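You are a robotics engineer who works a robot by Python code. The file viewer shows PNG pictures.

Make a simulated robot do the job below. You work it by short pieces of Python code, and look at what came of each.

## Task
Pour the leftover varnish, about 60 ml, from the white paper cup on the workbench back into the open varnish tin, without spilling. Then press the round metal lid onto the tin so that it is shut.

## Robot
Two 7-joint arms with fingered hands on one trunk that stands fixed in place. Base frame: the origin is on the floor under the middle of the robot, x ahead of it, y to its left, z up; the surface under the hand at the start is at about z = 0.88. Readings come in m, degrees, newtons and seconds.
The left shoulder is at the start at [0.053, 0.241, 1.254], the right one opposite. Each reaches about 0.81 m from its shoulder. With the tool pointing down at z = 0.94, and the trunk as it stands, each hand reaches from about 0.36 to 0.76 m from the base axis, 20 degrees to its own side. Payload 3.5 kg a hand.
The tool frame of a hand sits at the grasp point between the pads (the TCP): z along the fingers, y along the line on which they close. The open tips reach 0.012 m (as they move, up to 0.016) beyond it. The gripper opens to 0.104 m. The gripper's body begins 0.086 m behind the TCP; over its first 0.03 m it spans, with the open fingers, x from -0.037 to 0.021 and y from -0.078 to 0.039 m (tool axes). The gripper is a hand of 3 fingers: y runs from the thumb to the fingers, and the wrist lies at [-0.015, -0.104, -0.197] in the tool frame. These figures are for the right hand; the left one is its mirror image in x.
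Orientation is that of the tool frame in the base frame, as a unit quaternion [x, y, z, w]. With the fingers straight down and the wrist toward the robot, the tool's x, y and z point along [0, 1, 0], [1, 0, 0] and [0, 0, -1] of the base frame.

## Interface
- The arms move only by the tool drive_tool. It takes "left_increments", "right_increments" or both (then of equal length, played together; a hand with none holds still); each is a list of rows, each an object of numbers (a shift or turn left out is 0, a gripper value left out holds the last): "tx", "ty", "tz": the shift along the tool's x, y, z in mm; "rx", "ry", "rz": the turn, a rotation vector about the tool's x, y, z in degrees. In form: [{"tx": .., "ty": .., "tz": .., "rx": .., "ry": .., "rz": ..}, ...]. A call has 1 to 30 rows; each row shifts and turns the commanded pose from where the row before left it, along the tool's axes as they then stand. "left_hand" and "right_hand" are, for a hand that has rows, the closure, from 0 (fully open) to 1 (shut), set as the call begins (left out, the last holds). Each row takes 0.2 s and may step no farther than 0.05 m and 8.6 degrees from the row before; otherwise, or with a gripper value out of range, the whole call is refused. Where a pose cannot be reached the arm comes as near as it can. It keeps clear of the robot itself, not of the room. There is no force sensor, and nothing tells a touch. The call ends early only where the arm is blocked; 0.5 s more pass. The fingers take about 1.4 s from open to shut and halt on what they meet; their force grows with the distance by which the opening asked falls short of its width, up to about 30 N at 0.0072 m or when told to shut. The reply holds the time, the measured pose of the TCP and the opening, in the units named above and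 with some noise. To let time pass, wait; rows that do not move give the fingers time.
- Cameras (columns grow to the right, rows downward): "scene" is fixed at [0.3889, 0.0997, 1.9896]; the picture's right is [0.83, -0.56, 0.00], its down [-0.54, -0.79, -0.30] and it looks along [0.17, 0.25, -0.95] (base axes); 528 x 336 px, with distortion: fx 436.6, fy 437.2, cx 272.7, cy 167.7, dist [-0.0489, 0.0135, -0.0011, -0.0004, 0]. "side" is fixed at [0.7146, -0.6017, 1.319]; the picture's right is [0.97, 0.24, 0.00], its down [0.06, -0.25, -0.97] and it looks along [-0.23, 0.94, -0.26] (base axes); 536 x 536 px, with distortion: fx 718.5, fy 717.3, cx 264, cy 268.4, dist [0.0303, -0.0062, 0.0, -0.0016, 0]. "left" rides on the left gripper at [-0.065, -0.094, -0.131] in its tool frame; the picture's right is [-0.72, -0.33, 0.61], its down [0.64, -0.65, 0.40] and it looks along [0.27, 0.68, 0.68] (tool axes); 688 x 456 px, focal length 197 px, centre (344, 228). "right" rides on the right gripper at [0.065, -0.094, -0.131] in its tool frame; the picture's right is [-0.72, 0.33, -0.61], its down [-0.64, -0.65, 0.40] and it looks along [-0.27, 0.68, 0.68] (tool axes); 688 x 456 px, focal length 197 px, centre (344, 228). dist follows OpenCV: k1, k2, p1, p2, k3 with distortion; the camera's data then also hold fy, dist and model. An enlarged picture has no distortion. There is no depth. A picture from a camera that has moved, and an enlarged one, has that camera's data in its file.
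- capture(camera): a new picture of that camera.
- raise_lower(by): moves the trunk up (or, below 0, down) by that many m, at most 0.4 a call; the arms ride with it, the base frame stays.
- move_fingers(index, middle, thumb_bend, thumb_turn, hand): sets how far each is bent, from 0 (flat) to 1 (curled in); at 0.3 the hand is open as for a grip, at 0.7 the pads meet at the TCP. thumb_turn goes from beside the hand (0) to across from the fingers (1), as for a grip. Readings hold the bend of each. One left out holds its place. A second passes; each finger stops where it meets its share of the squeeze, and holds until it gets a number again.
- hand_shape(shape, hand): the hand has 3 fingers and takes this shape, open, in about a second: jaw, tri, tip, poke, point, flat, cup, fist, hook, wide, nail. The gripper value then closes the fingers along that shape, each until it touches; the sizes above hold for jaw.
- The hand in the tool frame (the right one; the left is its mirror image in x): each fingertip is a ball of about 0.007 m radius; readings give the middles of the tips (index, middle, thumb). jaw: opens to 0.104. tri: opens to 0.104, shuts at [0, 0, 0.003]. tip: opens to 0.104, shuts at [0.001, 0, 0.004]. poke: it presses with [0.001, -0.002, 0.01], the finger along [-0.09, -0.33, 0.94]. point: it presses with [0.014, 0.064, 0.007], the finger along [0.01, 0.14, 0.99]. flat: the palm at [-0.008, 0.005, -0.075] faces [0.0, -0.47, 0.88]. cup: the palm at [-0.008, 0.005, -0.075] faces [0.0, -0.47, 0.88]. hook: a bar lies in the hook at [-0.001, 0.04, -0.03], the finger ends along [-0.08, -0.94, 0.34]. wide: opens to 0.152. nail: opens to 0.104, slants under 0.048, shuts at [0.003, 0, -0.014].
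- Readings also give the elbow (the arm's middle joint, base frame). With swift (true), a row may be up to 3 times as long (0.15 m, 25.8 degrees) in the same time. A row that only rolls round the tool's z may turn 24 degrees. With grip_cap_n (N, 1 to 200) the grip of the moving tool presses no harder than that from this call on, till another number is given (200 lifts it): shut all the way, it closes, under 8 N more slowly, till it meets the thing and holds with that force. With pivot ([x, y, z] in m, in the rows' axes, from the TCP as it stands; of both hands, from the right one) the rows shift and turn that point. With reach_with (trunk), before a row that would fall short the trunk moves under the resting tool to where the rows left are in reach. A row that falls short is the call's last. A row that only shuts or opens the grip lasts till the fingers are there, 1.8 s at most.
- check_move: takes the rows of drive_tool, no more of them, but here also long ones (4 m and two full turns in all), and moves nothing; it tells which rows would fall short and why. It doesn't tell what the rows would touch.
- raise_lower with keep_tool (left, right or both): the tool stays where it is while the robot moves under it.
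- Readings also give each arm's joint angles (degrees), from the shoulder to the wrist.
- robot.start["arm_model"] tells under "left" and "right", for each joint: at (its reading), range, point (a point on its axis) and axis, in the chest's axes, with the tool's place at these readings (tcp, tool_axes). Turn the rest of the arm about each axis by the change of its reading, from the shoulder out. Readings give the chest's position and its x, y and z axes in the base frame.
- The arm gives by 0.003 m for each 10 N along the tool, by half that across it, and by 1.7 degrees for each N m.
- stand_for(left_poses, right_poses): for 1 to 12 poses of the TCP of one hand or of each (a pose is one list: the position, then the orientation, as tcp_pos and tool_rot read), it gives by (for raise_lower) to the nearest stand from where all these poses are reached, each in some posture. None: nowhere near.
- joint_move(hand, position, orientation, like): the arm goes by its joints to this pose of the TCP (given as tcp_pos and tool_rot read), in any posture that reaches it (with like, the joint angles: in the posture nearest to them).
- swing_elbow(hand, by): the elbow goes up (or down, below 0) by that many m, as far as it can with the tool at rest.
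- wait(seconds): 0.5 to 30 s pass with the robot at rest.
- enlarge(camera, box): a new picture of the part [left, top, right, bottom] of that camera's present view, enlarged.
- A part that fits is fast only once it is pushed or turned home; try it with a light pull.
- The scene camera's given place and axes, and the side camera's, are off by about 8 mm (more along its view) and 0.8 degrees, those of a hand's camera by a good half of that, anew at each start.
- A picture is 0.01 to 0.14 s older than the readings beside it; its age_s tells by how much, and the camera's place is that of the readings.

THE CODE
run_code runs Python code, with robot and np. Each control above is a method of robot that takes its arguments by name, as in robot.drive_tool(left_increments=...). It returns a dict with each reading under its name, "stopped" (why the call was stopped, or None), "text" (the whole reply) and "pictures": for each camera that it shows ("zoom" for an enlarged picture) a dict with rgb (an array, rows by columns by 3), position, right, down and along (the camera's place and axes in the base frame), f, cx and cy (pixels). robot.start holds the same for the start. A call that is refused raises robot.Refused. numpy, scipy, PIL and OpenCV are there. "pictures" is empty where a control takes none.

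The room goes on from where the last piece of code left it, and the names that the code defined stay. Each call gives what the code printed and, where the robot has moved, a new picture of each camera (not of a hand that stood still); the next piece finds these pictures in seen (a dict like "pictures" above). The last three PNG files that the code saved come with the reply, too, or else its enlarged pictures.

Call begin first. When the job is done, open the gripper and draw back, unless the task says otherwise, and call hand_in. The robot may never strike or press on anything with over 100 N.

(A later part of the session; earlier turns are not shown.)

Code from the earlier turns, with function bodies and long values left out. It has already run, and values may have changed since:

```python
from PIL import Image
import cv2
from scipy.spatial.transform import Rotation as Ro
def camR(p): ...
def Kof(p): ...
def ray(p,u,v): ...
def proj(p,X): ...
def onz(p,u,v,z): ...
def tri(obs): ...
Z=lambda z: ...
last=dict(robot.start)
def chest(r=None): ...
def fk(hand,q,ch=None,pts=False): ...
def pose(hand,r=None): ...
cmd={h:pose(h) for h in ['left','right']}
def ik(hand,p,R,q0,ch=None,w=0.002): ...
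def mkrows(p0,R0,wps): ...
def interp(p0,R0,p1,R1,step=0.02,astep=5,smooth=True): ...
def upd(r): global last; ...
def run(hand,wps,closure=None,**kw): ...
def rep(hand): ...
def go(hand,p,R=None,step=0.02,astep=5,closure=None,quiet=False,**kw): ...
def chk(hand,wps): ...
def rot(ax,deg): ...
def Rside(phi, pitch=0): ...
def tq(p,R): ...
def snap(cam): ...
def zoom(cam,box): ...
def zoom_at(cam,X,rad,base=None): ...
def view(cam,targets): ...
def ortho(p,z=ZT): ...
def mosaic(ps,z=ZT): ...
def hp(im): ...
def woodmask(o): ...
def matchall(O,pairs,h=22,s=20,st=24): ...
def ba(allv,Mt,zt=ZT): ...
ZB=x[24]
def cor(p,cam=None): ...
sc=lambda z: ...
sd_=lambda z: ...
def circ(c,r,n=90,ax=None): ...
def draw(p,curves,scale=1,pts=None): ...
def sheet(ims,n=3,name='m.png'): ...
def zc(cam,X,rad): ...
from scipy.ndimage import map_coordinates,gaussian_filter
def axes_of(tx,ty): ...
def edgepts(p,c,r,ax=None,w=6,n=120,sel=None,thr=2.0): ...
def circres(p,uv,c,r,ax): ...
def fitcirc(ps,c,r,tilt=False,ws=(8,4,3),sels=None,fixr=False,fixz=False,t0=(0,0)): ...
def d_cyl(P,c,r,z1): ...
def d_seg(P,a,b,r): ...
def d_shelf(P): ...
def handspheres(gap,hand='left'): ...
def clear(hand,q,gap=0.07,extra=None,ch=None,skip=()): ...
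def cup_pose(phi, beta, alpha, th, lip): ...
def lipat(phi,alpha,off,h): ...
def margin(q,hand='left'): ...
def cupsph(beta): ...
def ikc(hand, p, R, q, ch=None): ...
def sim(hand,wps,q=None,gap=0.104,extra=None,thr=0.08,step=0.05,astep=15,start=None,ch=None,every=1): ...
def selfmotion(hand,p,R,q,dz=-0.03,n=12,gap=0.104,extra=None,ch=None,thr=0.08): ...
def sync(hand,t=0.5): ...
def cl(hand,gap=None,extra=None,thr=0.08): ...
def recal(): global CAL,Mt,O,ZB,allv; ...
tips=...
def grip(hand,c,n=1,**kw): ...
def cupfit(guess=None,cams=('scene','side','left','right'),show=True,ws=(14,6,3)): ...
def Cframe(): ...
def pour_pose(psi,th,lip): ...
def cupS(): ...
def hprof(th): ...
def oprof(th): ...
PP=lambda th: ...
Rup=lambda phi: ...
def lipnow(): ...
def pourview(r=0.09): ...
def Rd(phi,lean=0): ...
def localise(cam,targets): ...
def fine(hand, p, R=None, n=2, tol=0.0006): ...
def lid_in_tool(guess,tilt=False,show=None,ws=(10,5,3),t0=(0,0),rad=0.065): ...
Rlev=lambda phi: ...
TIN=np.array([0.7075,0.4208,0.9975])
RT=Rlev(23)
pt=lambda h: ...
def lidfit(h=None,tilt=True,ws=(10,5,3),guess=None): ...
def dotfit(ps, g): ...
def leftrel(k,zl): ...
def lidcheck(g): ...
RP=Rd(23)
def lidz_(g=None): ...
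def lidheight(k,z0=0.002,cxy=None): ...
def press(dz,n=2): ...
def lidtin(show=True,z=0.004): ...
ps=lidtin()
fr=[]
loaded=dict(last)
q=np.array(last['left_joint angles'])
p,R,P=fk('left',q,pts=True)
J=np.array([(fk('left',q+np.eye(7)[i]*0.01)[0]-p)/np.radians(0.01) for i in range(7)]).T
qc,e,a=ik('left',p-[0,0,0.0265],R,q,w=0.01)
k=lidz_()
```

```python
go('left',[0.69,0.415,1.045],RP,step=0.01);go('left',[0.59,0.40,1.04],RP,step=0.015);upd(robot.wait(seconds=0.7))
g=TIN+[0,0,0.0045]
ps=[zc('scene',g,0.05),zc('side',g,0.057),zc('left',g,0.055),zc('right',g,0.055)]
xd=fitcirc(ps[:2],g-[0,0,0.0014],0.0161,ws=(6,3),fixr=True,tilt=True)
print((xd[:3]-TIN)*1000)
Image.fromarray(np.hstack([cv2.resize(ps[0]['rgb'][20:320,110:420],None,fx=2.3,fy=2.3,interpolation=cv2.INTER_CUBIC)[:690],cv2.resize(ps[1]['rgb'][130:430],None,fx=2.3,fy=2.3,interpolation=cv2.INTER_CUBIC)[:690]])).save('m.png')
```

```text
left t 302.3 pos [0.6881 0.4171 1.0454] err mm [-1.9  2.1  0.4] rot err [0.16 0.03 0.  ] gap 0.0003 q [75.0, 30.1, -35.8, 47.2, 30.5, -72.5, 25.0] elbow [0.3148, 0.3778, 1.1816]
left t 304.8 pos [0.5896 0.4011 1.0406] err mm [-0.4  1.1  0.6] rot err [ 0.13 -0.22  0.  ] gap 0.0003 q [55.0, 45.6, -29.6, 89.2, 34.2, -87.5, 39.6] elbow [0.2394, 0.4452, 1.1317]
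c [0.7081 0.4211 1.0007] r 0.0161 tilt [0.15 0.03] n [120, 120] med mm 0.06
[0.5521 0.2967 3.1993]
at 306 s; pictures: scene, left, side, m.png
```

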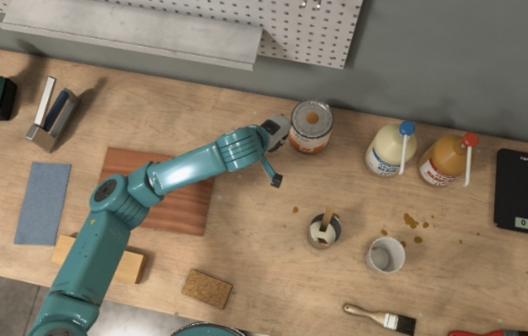

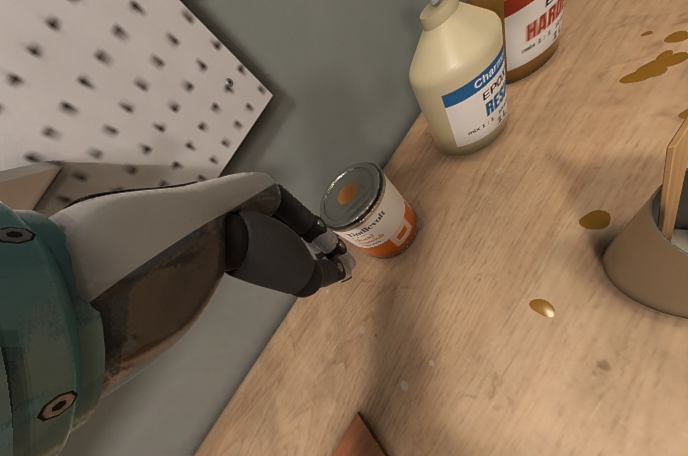

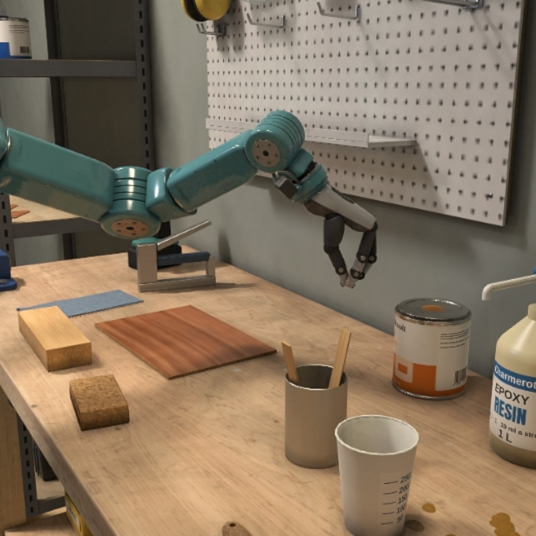

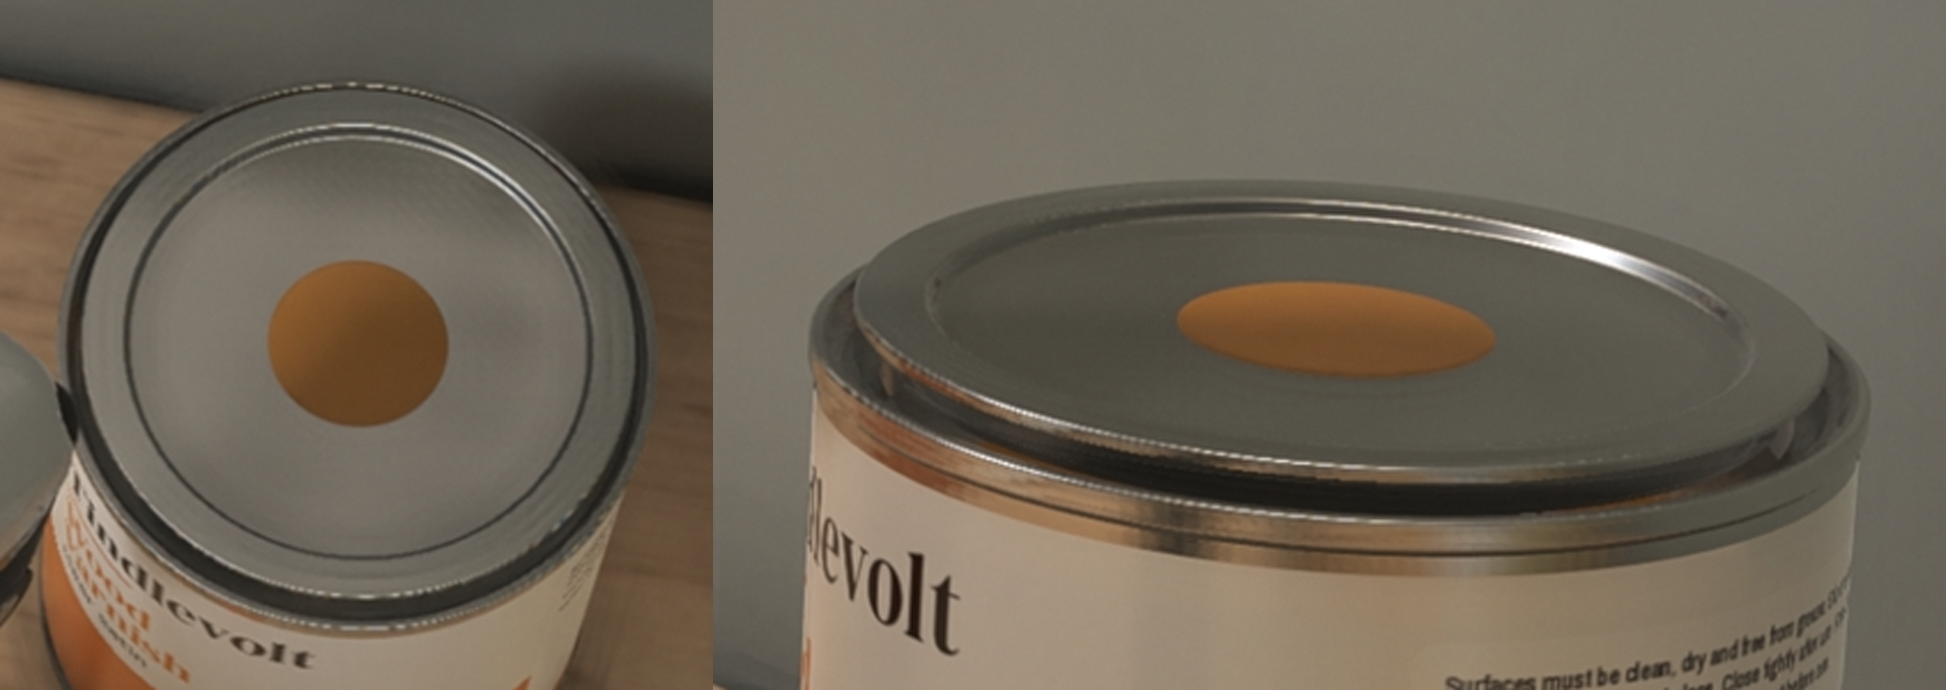

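```python
def over(az,r,z):
    return np.array([TIN[0]+r*np.cos(np.radians(az)),TIN[1]+r*np.sin(np.radians(az)),z])
def edgepress(az,r,give=0.020,zc0=1.0125,steps=(0.004,0.004,0.004,0.003,0.003,0.002,0.002,0.002),lat=0.0):
    go('left',over(az,r,1.025),RP,step=0.015,quiet=True);go('left',over(az,r,zc0+0.001),RP,step=0.004,quiet=True)
    fr=[lidz_()['rgb']];p0=cmd['left'][0].copy()
    for dz in steps:
        run('left',[(cmd['left'][0]+np.array([-lat*dz*0.92,-lat*dz*0.39,-dz])*s,RP) for s in (0.5,1)]);p,R=pose('left');k=lidz_();fr.append(k['rgb']);gv=p[2]-cmd['left'][0][2]
        print('pos',p,'give mm',((p-cmd['left'][0])*1000).round(1),'rot',np.degrees(Ro.from_matrix(R@RP.T).as_rotvec()).round(1),'chest',last['chest position'],last['chest axes'][0][2],'lid %.2f'%lidheight(k))
        if gv>give-0.0012:break
    return fr,p0
fr,p0=edgepress(203,0.036)
go('left',p0+[0,0,0.01],RP,step=0.005);upd(robot.wait(seconds=0.5));k=lidz_();print(lidheight(k))
sheet([fr[0],fr[-1],k['rgb']],3)
```

```text
pos [0.6733 0.4084 1.0113] give mm [-1.1  1.7  1.8] rot [ 0.  -0.2 -0.2] chest [0.0322, -0.0005, 1.256] -0.0899 lid 4.80
pos [0.6735 0.408  1.0112] give mm [-0.9  1.3  5.7] rot [ 0.1 -0.3  0. ] chest [0.031, -0.0006, 1.2563] -0.0892 lid 4.81
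pos [0.6736 0.4081 1.0112] give mm [-0.8  1.4  9.7] rot [ 0.1 -0.5  0. ] chest [0.0319, -0.0008, 1.2573] -0.0886 lid 4.82
pos [0.6735 0.4079 1.0112] give mm [-0.9  1.2 12.7] rot [ 0.1 -0.7  0. ] chest [0.0314, -0.0008, 1.2573] -0.0882 lid 4.81
pos [0.6736 0.4079 1.0112] give mm [-0.8  1.2 15.7] rot [ 0.2 -0.8 -0.2] chest [0.0289, -0.0007, 1.2567] -0.0878 lid 4.81
pos [0.6747 0.4064 1.0104] give mm [ 0.3 -0.3 16.9] rot [-0.1 -0.8  0. ] chest [0.0288, -0.0006, 1.2567] -0.0877 lid 4.78
pos [0.6747 0.4063 1.0104] give mm [ 0.3 -0.4 18.9] rot [ 0.  -0.8  0. ] chest [0.0285, -0.0008, 1.2567] -0.0874 lid 4.80
left t 315.0 pos [0.6751 0.4096 1.0257] err mm [0.7382 2.8663 2.2   ] rot err [-0.03 -0.25  0.41] gap 0.0003 q [69.3, 32.9, -35.7, 56.2, 30.5, -74.1, 29.7] elbow [0.2981, 0.3888, 1.1595]
4.780449904845829
at 316 s; pictures: scene, left, side, m.png
```

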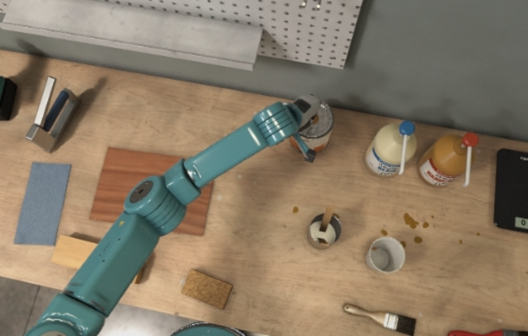

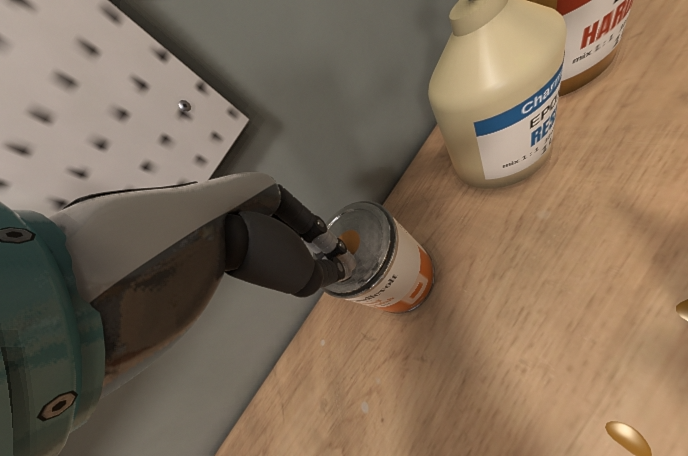

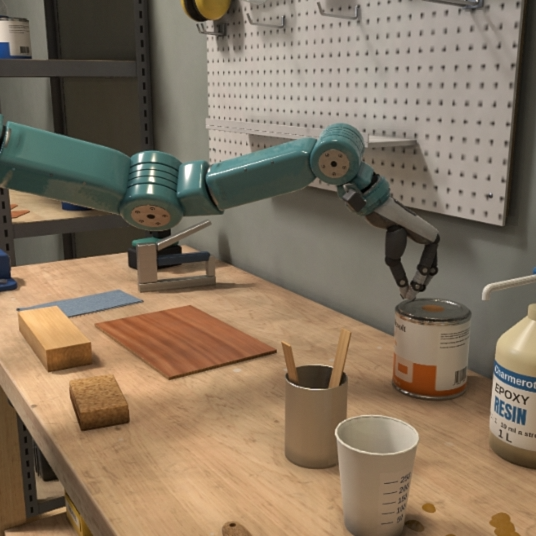

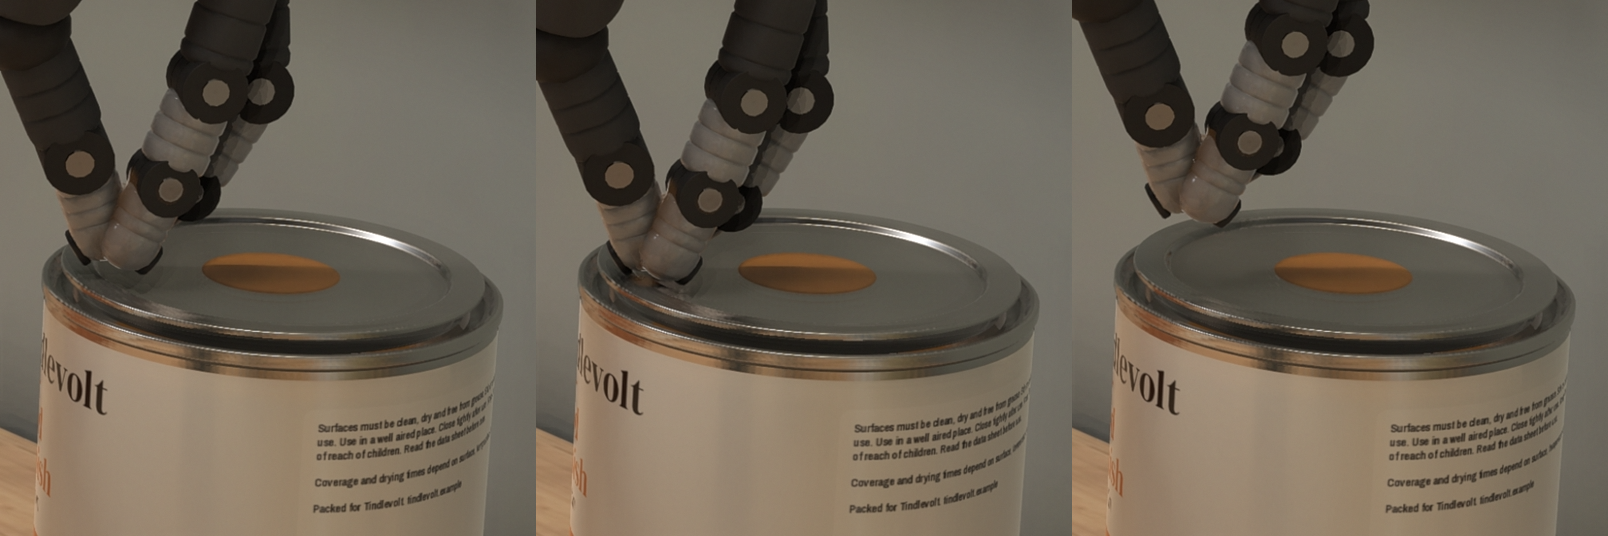

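```python
go('left',over(0,0,1.025),RP,step=0.012,quiet=True);go('left',over(0,0,1.0135),RP,step=0.004,quiet=True)
fr=[lidz_()['rgb']];p0=cmd['left'][0].copy()
for dz in (0.006,0.006,0.005,0.003,0.002,0.002,0.0015,0.0015):
    r=run('left',[(cmd['left'][0]+np.array([0,0,-dz])*s,RP) for s in (0.33,0.66,1)]);p,R=pose('left');k=lidz_();fr.append(k['rgb']);gv=p[2]-cmd['left'][0][2];h=lidheight(k)
    print('pos',p,'give mm',((p-cmd['left'][0])*1000).round(1),'rot',np.degrees(Ro.from_matrix(R@RP.T).as_rotvec()).round(1),'chest',last['chest position'],last['chest axes'][0][2],'lid %.2f'%h,r['stopped'])
    if gv>0.024 or h<3.5 or r['stopped']:break
upd(robot.wait(seconds=1));k=lidz_();print(lidheight(k));fr.append(k['rgb'])
go('left',p0+[0,0,0.008],RP,step=0.005);upd(robot.wait(seconds=0.5));k=lidz_();print(lidheight(k))
sheet([fr[0],fr[-1],k['rgb']],3)
```

```text
pos [0.7072 0.4226 1.0126] give mm [-0.3  1.8  5.1] rot [ 0.  -0.4  0.4] chest [0.0322, -0.0011, 1.2567] -0.0901 lid 4.68 None
pos [0.7075 0.4223 1.0125] give mm [ 0.   1.5 11. ] rot [ 0.1 -0.6  0.4] chest [0.031, -0.0006, 1.2566] -0.0887 lid 4.66 None
pos [0.7076 0.4221 1.0125] give mm [ 0.1  1.3 16. ] rot [ 0.1 -0.7  0.3] chest [0.0302, -0.0008, 1.256] -0.0881 lid 4.65 None
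pos [0.7078 0.4227 1.0112] give mm [ 0.3  1.9 17.7] rot [ 0.2 -0.8  0.3] chest [0.0297, -0.0019, 1.2571] -0.0876 lid 4.63 None
pos [0.7079 0.4227 1.0112] give mm [ 0.4  1.9 19.7] rot [ 0.2 -0.8  0.3] chest [0.0295, -0.002, 1.2571] -0.0874 lid 4.63 None
pos [0.7078 0.4226 1.0111] give mm [ 0.3  1.8 21.6] rot [ 0.1 -1.1  0.3] chest [0.0292, -0.0022, 1.2571] -0.0871 lid 4.62 None
pos [0.7079 0.4226 1.0111] give mm [ 0.4  1.8 23.1] rot [ 0.1 -1.   0.3] chest [0.0283, -0.0026, 1.2557] -0.0869 lid 4.62 None
pos [0.708  0.4226 1.0111] give mm [ 0.5  1.8 24.6] rot [ 0.1 -1.1  0.3] chest [0.0271, -0.0028, 1.2566] -0.0863 lid 4.63 None
4.623310409523906
left t 327.7 pos [0.7066 0.4227 1.0208] err mm [-0.9  1.9 -0.7] rot err [-0.03 -0.25  0.41] gap 0.0003 q [78.9, 24.8, -35.8, 31.2, 29.3, -63.4, 20.6] elbow [0.3279, 0.3508, 1.1974]
4.744688228632166
at 328 s; pictures: scene, left, side, m.png
```

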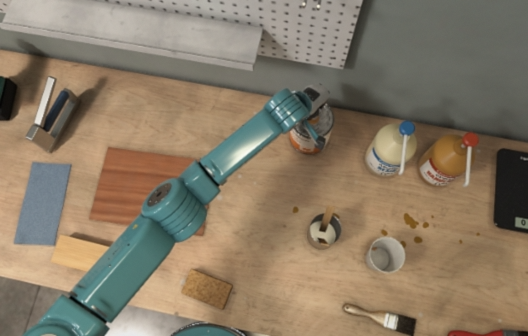

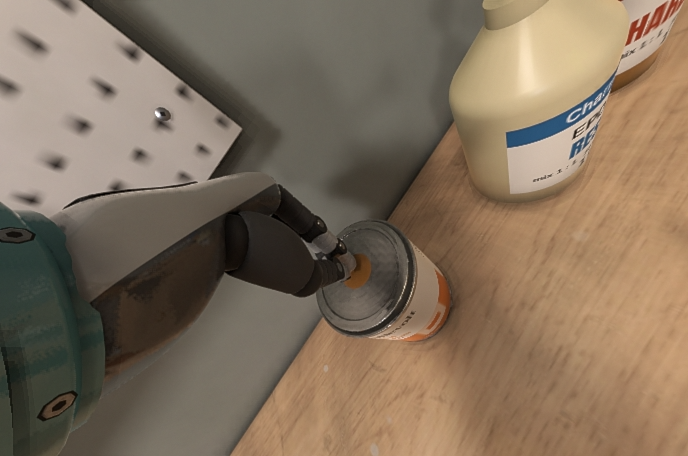

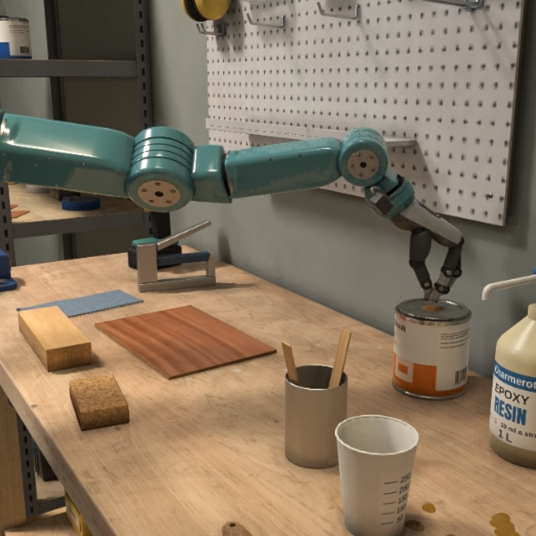

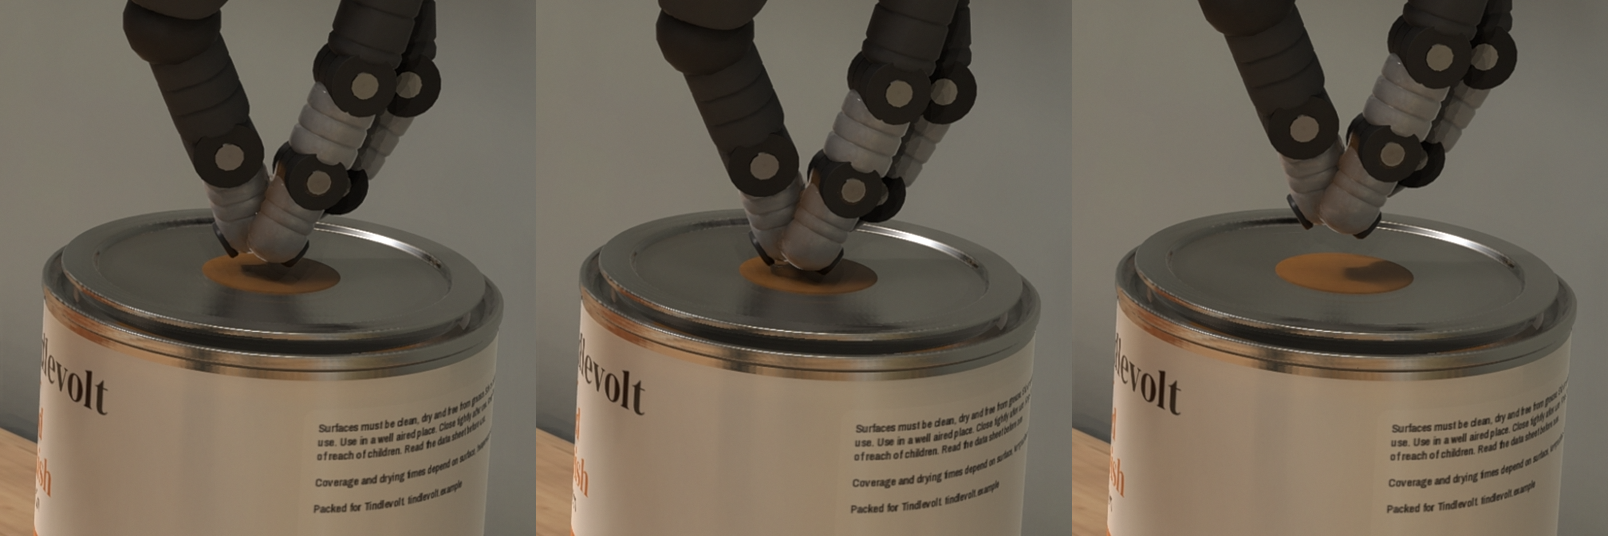

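```python
import glob,os
fs=sorted(glob.glob('*_zoom.png'),key=lambda f:int(f.split('_')[0]))
def meta(f):
    im=Image.open(f);return im.size,im.info
ref=lidz_();A=ref['rgb']
def same(f):
    im=np.array(Image.open(f).convert('RGB'))
    return im.shape==A.shape and np.abs(im[400:520,20:500].astype(int)-A[400:520,20:500]).mean()<9
L_=[f for f in fs[-110:] if same(f)];print(L_,meta(L_[0]))
def shift(a,b,box):
    x0,y0,x1,y1=box;ga=cv2.cvtColor(a,cv2.COLOR_RGB2GRAY).astype(np.float32);gb=cv2.cvtColor(b,cv2.COLOR_RGB2GRAY).astype(np.float32)
    c=cv2.matchTemplate(gb[y0-12:y1+12,x0-12:x1+12],ga[y0:y1,x0:x1],cv2.TM_CCOEFF_NORMED);_,mx,_,(i,j)=cv2.minMaxLoc(c)
    i=min(max(i,1),23);j=min(max(j,1),23)
    di=0.5*(c[j,i-1]-c[j,i+1])/(c[j,i-1]-2*c[j,i]+c[j,i+1]);dj=0.5*(c[j-1,i]-c[j+1,i])/(c[j-1,i]-2*c[j,i]+c[j+1,i]);return np.array([i-12+di,j-12+dj]).round(1)
def dotc(im):
    hsv=cv2.cvtColor(im,cv2.COLOR_RGB2HSV);m=((hsv[...,0]>7)&(hsv[...,0]<20)&(hsv[...,1]>125))[240:310,180:370];yy,xx=np.nonzero(m[15:]);
    return xx.min()+180,xx.max()+180,round(float(np.mean([yy[xx==x].max() for x in np.unique(xx)[40:-40]]))+255,1)
for f in L_:
    b=np.array(Image.open(f).convert('RGB'));print(f,'label',shift(A,b,(310,405,480,490)),'lid right',shift(A,b,(400,232,470,290)),'dot',dotc(b))
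```

```text
Traceback (most recent call last):
  File "code75", line 10, in <module>
    L_=[f for f in fs[-110:] if same(f)];print(L_,meta(L_[0]))
                                                       ~~^^^
IndexError: list index out of range
at 328 s; pictures: 821_zoom.png
```

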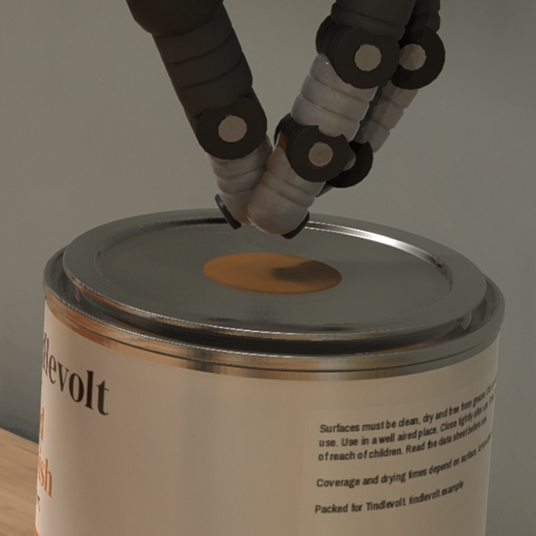

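```python
print(os.getcwd(),len(fs),fs[-5:],os.listdir('.')[:20])
```

```text
/workdir/runs/start0 0 [] ['now.json', '.link', '.new', 'a.png', '.mark', 'c.png', '.shown', 'printed.txt', 'pics', 'm.png', 'b.png']
at 328 s; pictures: none, as the robot has not moved
```

```python
fs=sorted(glob.glob('pics/*_zoom.png'),key=lambda f:int(os.path.basename(f).split('_')[0]));print(len(fs))
L_=[f for f in fs[-110:] if same(f)]
def shift(a,b,box):
    x0,y0,x1,y1=box;ga=cv2.cvtColor(a,cv2.COLOR_RGB2GRAY).astype(np.float32);gb=cv2.cvtColor(b,cv2.COLOR_RGB2GRAY).astype(np.float32)
    c=cv2.matchTemplate(gb[y0-12:y1+12,x0-12:x1+12],ga[y0:y1,x0:x1],cv2.TM_CCOEFF_NORMED);_,mx,_,(i,j)=cv2.minMaxLoc(c)
    i=min(max(i,1),23);j=min(max(j,1),23)
    di=0.5*(c[j,i-1]-c[j,i+1])/(c[j,i-1]-2*c[j,i]+c[j,i+1]);dj=0.5*(c[j-1,i]-c[j+1,i])/(c[j-1,i]-2*c[j,i]+c[j+1,i]);return np.array([i-12+di,j-12+dj]).round(1)
def dotc(im):
    hsv=cv2.cvtColor(im,cv2.COLOR_RGB2HSV);m=((hsv[...,0]>7)&(hsv[...,0]<20)&(hsv[...,1]>125))[240:310,180:370];yy,xx=np.nonzero(m[15:]);
    return int(xx.min()+180),int(xx.max()+180),round(float(np.mean([yy[xx==x].max() for x in np.unique(xx)[40:-40]]))+255,1)
for f in L_:
    b=np.array(Image.open(f).convert('RGB'));print(f,'label',shift(A,b,(310,405,480,490)),'lid right',shift(A,b,(400,232,470,290)),'dot',dotc(b))
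```

```text
251
pics/674_zoom.png label [-2.6 -0.3] lid right [-4.8  1.9] dot (198, 328, 293.5)
pics/680_zoom.png label [-2.6 -0.3] lid right [-4.8  1.9] dot (198, 327, 293.7)
pics/683_zoom.png label [-2.6 -0.3] lid right [-4.8  1.9] dot (198, 327, 293.6)
pics/686_zoom.png label [-2.6 -0.3] lid right [-4.9  1.9] dot (198, 327, 293.7)
pics/689_zoom.png label [-2.5 -0.3] lid right [2.5 2.8] dot (205, 333, 294.8)
pics/692_zoom.png label [-1.7  0. ] lid right [3.1 3. ] dot (207, 334, 295.0)
pics/695_zoom.png label [-1.7  0.1] lid right [2.9 3.1] dot (206, 332, 295.0)
pics/698_zoom.png label [-1.4 -0. ] lid right [2.9 3.1] dot (207, 336, 295.1)
pics/715_zoom.png label [-2.1 -0.2] lid right [-1.4  0.1] dot (202, 331, 291.9)
pics/719_zoom.png label [-2.1 -0.2] lid right [-1.4  0.1] dot (202, 332, 292.0)
pics/723_zoom.png label [-2.1 -0.2] lid right [-1.4  0.1] dot (202, 331, 292.0)
pics/726_zoom.png label [-2.  -0.1] lid right [-1.3  0.1] dot (202, 330, 292.0)
pics/729_zoom.png label [-2.  -0.1] lid right [-1.3  0.1] dot (202, 332, 292.0)
pics/732_zoom.png label [-1.9 -0.1] lid right [-1.3  0.1] dot (202, 329, 292.0)
pics/735_zoom.png label [-1.8 -0.1] lid right [-1.2  0.1] dot (202, 329, 292.0)
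pics/740_zoom.png label [-1.8 -0.1] lid right [-1.2  0.1] dot (202, 335, 291.7)
pics/757_zoom.png label [-1.8 -0.1] lid right [-1.1  0.1] dot (203, 338, 291.6)
pics/760_zoom.png label [-1.8 -0.1] lid right [-0.9 -0. ] dot (203, 338, 291.7)
pics/763_zoom.png label [-1.8 -0.1] lid right [-0.8 -0.1] dot (203, 338, 291.6)
pics/766_zoom.png label [-1.8 -0.1] lid right [-0.7 -0.1] dot (203, 338, 291.7)
pics/769_zoom.png label [-1.7 -0.1] lid right [-0.7 -0.1] dot (203, 338, 291.7)
pics/772_zoom.png label [-1.7 -0. ] lid right [-0.7 -0.1] dot (203, 338, 291.7)
pics/775_zoom.png label [-1.6 -0. ] lid right [-0.6 -0.1] dot (203, 338, 291.7)
pics/778_zoom.png label [-1.5 -0.2] lid right [-0.6 -0.1] dot (203, 338, 291.8)
pics/782_zoom.png label [-1.3 -0.2] lid right [-0.9  0. ] dot (203, 339, 291.8)
pics/787_zoom.png label [-1.3 -0.2] lid right [-1.1 -0. ] dot (203, 335, 292.0)
pics/790_zoom.png label [-1.3 -0.2] lid right [-3.1 -0.9] dot (203, 335, 292.0)
pics/793_zoom.png label [-1.2 -0.1] lid right [-1.1 -0.1] dot (203, 336, 292.2)
pics/796_zoom.png label [-1.1 -0.1] lid right [-1.  -0.1] dot (203, 335, 292.1)
pics/799_zoom.png label [-0.9 -0. ] lid right [-0.9 -0.1] dot (203, 335, 292.2)
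pics/802_zoom.png label [-0.8  0.1] lid right [-0.8 -0.1] dot (203, 336, 292.2)
pics/805_zoom.png label [-0.7  0.1] lid right [-0.7 -0.2] dot (203, 335, 292.3)
pics/808_zoom.png label [-0.5 -0. ] lid right [-0.5 -0.2] dot (204, 336, 292.3)
pics/811_zoom.png label [-0.3 -0. ] lid right [-0.4  0.1] dot (204, 335, 292.3)
pics/814_zoom.png label [-0.   0.1] lid right [-0.2  0.1] dot (204, 336, 292.3)
pics/818_zoom.png label [-0.  0.] lid right [-0. -0.] dot (204, 337, 291.9)
pics/821_zoom.png label [-0.  0.] lid right [-0. -0.] dot (204, 337, 291.9)
at 328 s; pictures: none, as the robot has not moved
```

```python
go('left',[0.69,0.415,1.04],RP,step=0.01,quiet=True);go('left',[0.61,0.39,1.04],RP,step=0.015,quiet=True)
W=[(np.array([0.60,0.375,0.93]),RP)]
sim('left',W,gap=0.02,thr=0.05)
b1=zc('scene',[0.275,0.233,0.905],0.06);b2=zc('side',[0.275,0.233,0.905],0.06)
u=np.arange(-0.02,0.02,0.0003);U,V_=np.meshgrid(0.2755+u,0.2335+u)
def patch(p,z):
    uv=proj(p,np.c_[U.ravel(),V_.ravel(),np.full(U.size,z)]);g=cv2.cvtColor(p['rgb'],cv2.COLOR_RGB2GRAY).astype(float)
    a=map_coordinates(g,[uv[:,1]-.5,uv[:,0]-.5],order=1).reshape(U.shape);a=gaussian_filter(a,2)-gaussian_filter(a,12);return (a-a.mean())/a.std()
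zs=np.arange(0.898,0.914,0.0002);cc=[(patch(b1,z)*patch(b2,z)).mean() for z in zs];print('block top',zs[np.argmax(cc)],max(cc))
```

```text
[0.607 0.385 1.003] [ 55.  43. -35.  84.  33. -82.  42.] e 0.0 elb [0.25 0.43 1.12] {'tin': 0.02}
[0.603 0.38  0.967] [ 52.  43. -37.  84.  31. -77.  45.] e 0.0 elb [0.24 0.43 1.11] {'tin': 0.0}
[0.6   0.375 0.93 ] [ 49.  42. -39.  82.  29. -73.  47.] e 0.0 elb [0.23 0.43 1.1 ] {'table': 0.038, 'tin': 0.0}
block top 0.9099999999999987 0.69136793200948
at 332 s; pictures: scene, left, side, 825_zoom.png, 827_zoom.png
```

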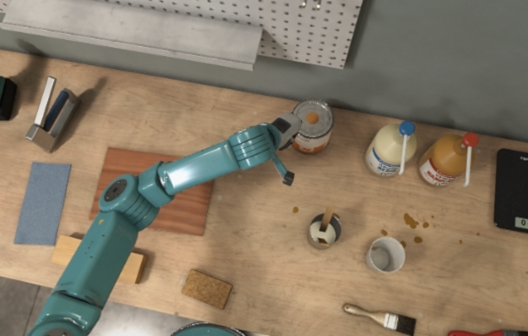

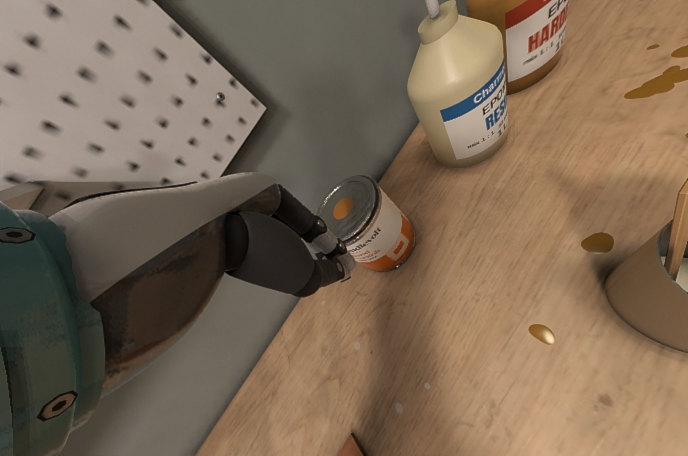

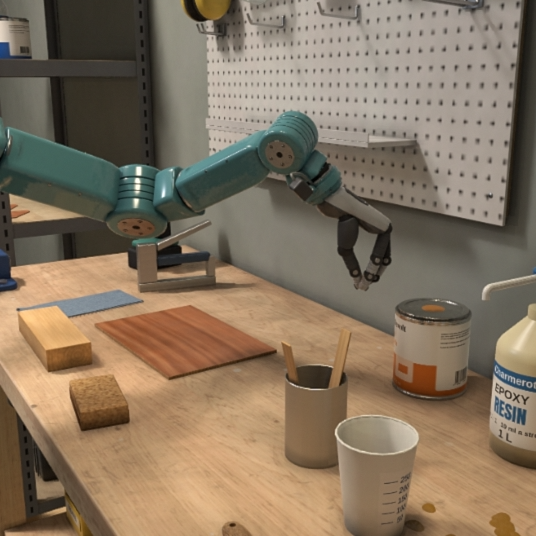

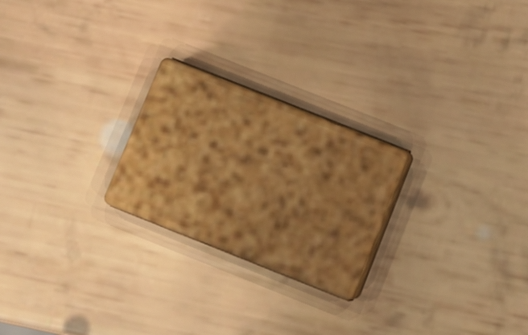

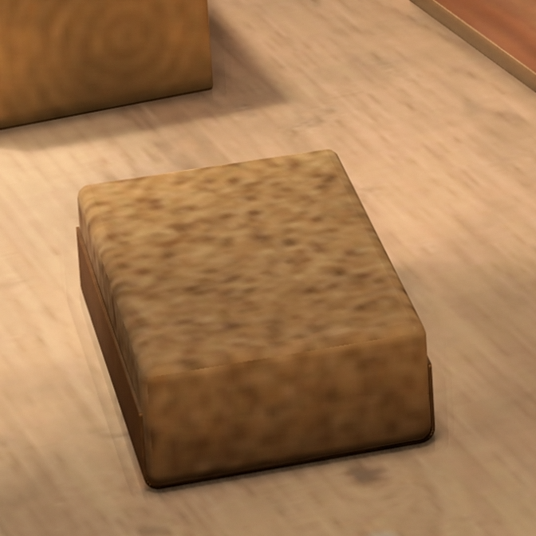

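```python
k=zc('scene',[0.76,0.5,0.881],0.09);g_=cv2.cvtColor(k['rgb'],cv2.COLOR_RGB2HSV)
for u_ in (15,60,470,510):
    col=g_[:,u_,1].astype(float);v_=np.argmax(np.convolve(col>70,np.ones(8),'valid')>=8);X=onz(k,u_+.5,v_,ZB);print(X,X[0]+X[1])
go('left',[0.60,0.385,1.045],RT,step=0.012,quiet=True)
upd(robot.hand_shape(shape='wide',hand='left'));grip('left',0.2,n=4,grip_cap_n=10)
ps=[zc('scene',TIN,0.05),zc('side',TIN,0.057)]
xd=fitcirc(ps,TIN+[0.0005,0,0.0032],0.0161,ws=(6,3),fixr=True)
LT=xd[:3]+[0,0,0.0014];print(LT)
```

```text
[0.6667 0.6014 0.8811] 1.268135973936141
[0.6844 0.5836 0.8811] 1.2680623864742713
[0.8439 0.4243 0.8811] 1.2681339941336958
[0.8592 0.4089 0.8811] 1.268160983882764
gap 0.1235 bend [0.26, 0.25, 0.0, 1.0] tips [[-0.0063, 0.0673, -0.0031], [0.011, 0.0685, -0.0027], [0.0002, -0.0684, -0.0039]] None
c [0.7084 0.421  1.0008] r 0.0161 tilt [0. 0.] n [120, 120] med mm 0.08
[0.7084 0.421  1.0022]
at 335 s; pictures: scene, left, side, 830_zoom.png, 835_zoom.png, 837_zoom.png
```

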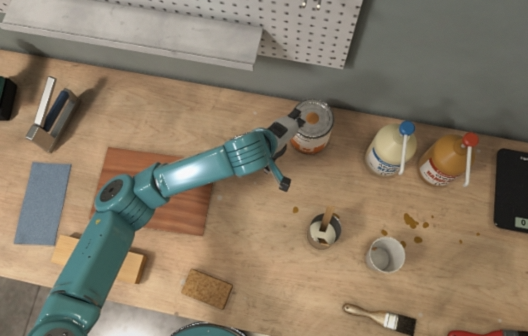

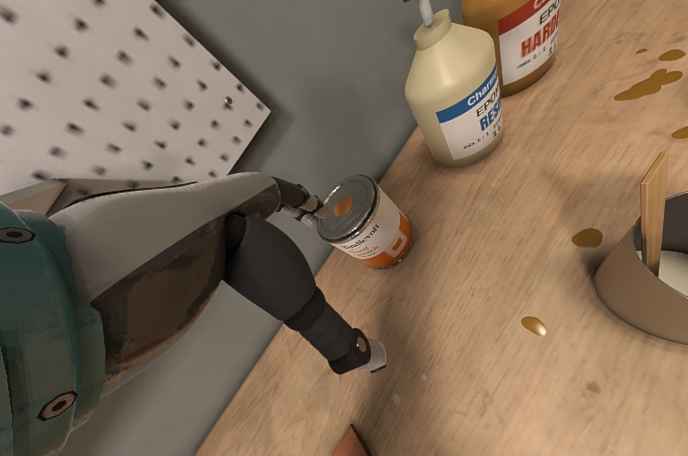

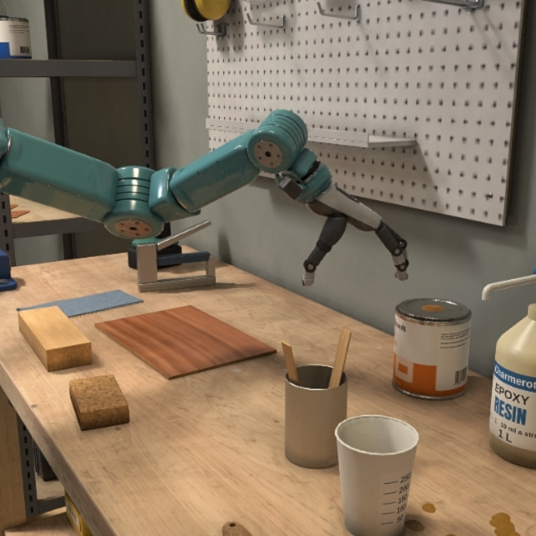

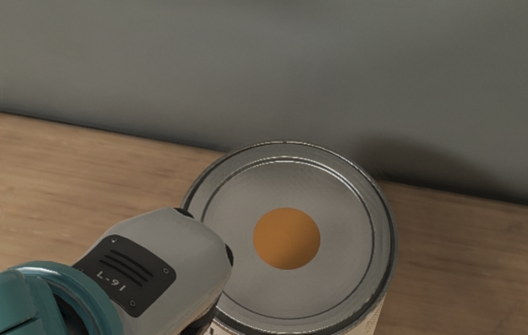

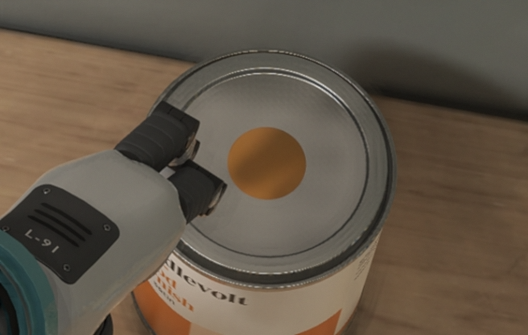

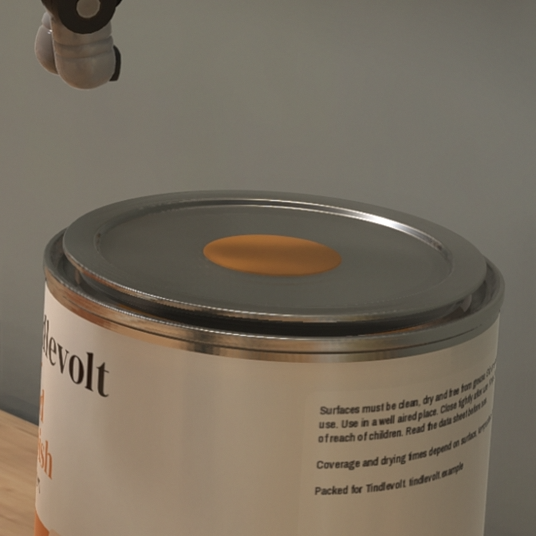

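```python
grip('left',0.27,n=3)
pp=np.r_[LT[:2],0]-RT@np.array([0.003,-0.001,0]);pp[2]=0
go('left',pp+[0,0,1.035],RT,step=0.012,quiet=True);go('left',pp+[0,-0.0015,1.012],RT,step=0.005,quiet=True);go('left',pp+[0,-0.0015,1.0055],RT,step=0.002)
upd(robot.wait(seconds=0.5));print(tips('left'),last['left_fingertips'])
def sv():
    return [zc('side',LT+RT[:,1]*-0.04,0.04),zc('side',LT+RT[:,1]*0.04,0.04)]
v0=sv();k=zc('left',LT,0.07)
d=fitcirc([k],LT-[0,0,0.0014],0.0161,ws=(12,4,3),fixr=True);p,R=pose('left');print('dot in tool',R.T@(d[:3]-p)*1000)
sheet([draw(x,[tips('left')]) for x in v0]+[k['rgb']],2)
```

```text
gap 0.112 bend [0.3, 0.28, 0.38, 0.97] tips [[-0.0061, 0.0612, 0.0004], [0.0108, 0.0617, 0.0029], [-0.0001, -0.0623, 0.0001]] None
left t 343.0 pos [0.7091 0.42   1.005 ] err mm [-1.3784  2.9067 -0.5   ] rot err [-0.17 -0.27  0.41] gap 0.1105 q [76.3, 25.0, -35.6, 33.0, 28.2, -61.1, 22.3] elbow [0.3303, 0.3528, 1.1842]
[[0.7685 0.4391 1.0064]
 [0.7617 0.4542 1.0044]
 [0.6514 0.3946 1.0037]] [[-0.0057, 0.062, 0.0009], [0.0108, 0.0617, 0.0029], [-0.0002, -0.0632, -0.0003]]
c [0.7096 0.4214 1.0002] r 0.0161 tilt [0. 0.] n [120] med mm 0.08
dot in tool [1.3512 0.7908 5.177 ]
at 344 s; pictures: scene, left, side, m.png
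```

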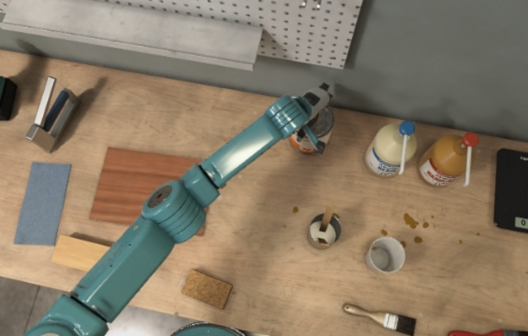

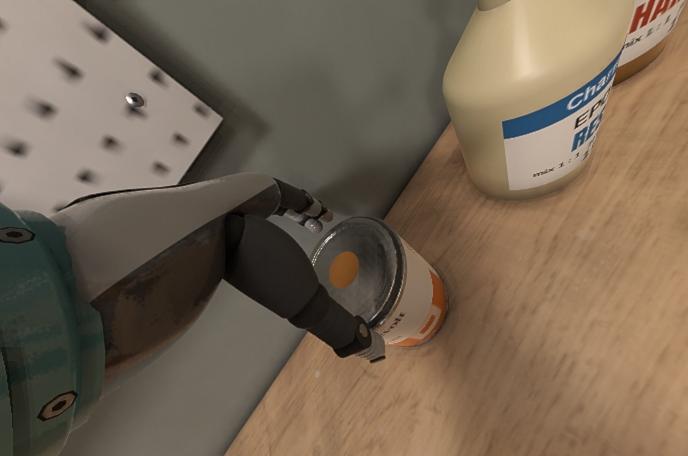

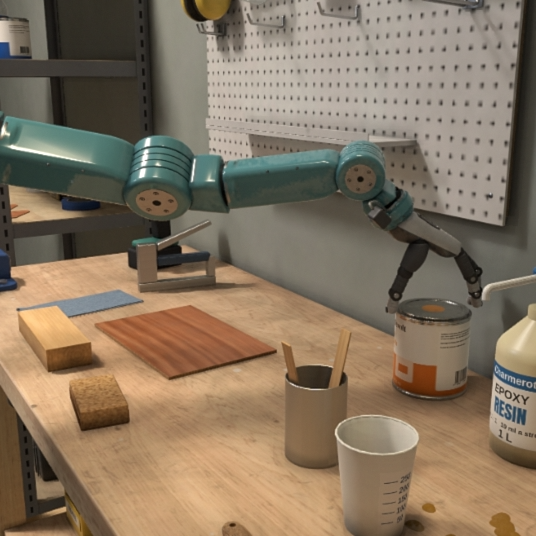

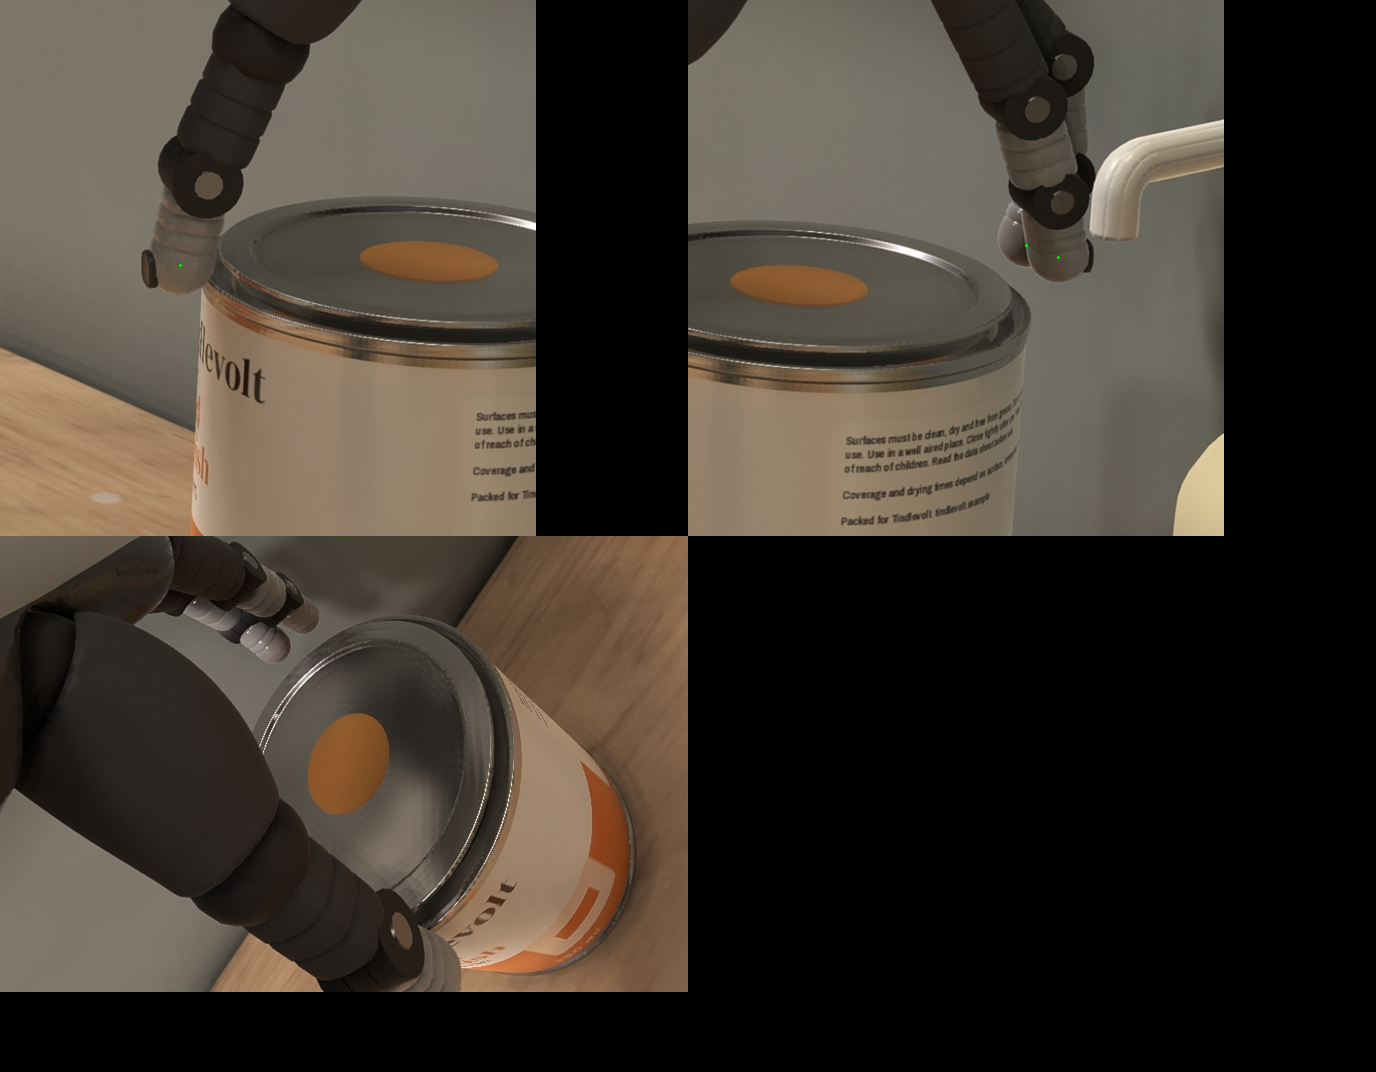

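```python
run('left',[(cmd['left'][0]+RT[:,1]*0.001,RT)])
A=lidz_()['rgb']
def track(tag):
    b=lidz_()['rgb'];print(tag,'tcp z %.4f cmd %.4f'%(pose('left')[0][2],cmd['left'][0][2]),'gap',last['left_finger_gap'],'label px',shift(A,b,(310,405,480,490)),'dot px',shift(A,b,(190,245,355,302)));return b
upd(robot.move_fingers(index=0.40,middle=0.40,thumb_bend=0.43,hand='left'));upd(robot.wait(seconds=0.7));print(last['left_fingertips'])
fr=[track('closed')]
for i in range(5):
    run('left',[(cmd['left'][0]+[0,0,0.0012],RT)]);fr.append(track(i))
    if last['left_finger_gap']<0.094 or shift(A,fr[-1],(190,245,355,302))[1]<-5:break
sheet([A,fr[0],fr[-1]],3)
```

```text
[[-0.0069, 0.0496, 0.0042], [0.0097, 0.0487, 0.0043], [-0.0028, -0.0549, 0.0021]]
closed tcp z 1.0094 cmd 1.0055 gap 0.0902 label px [0.1 0. ] dot px [0. 0.]
0 tcp z 1.0094 cmd 1.0067 gap 0.0901 label px [0. 0.] dot px [0. 0.]
at 346 s; pictures: scene, left, side, m.png
```

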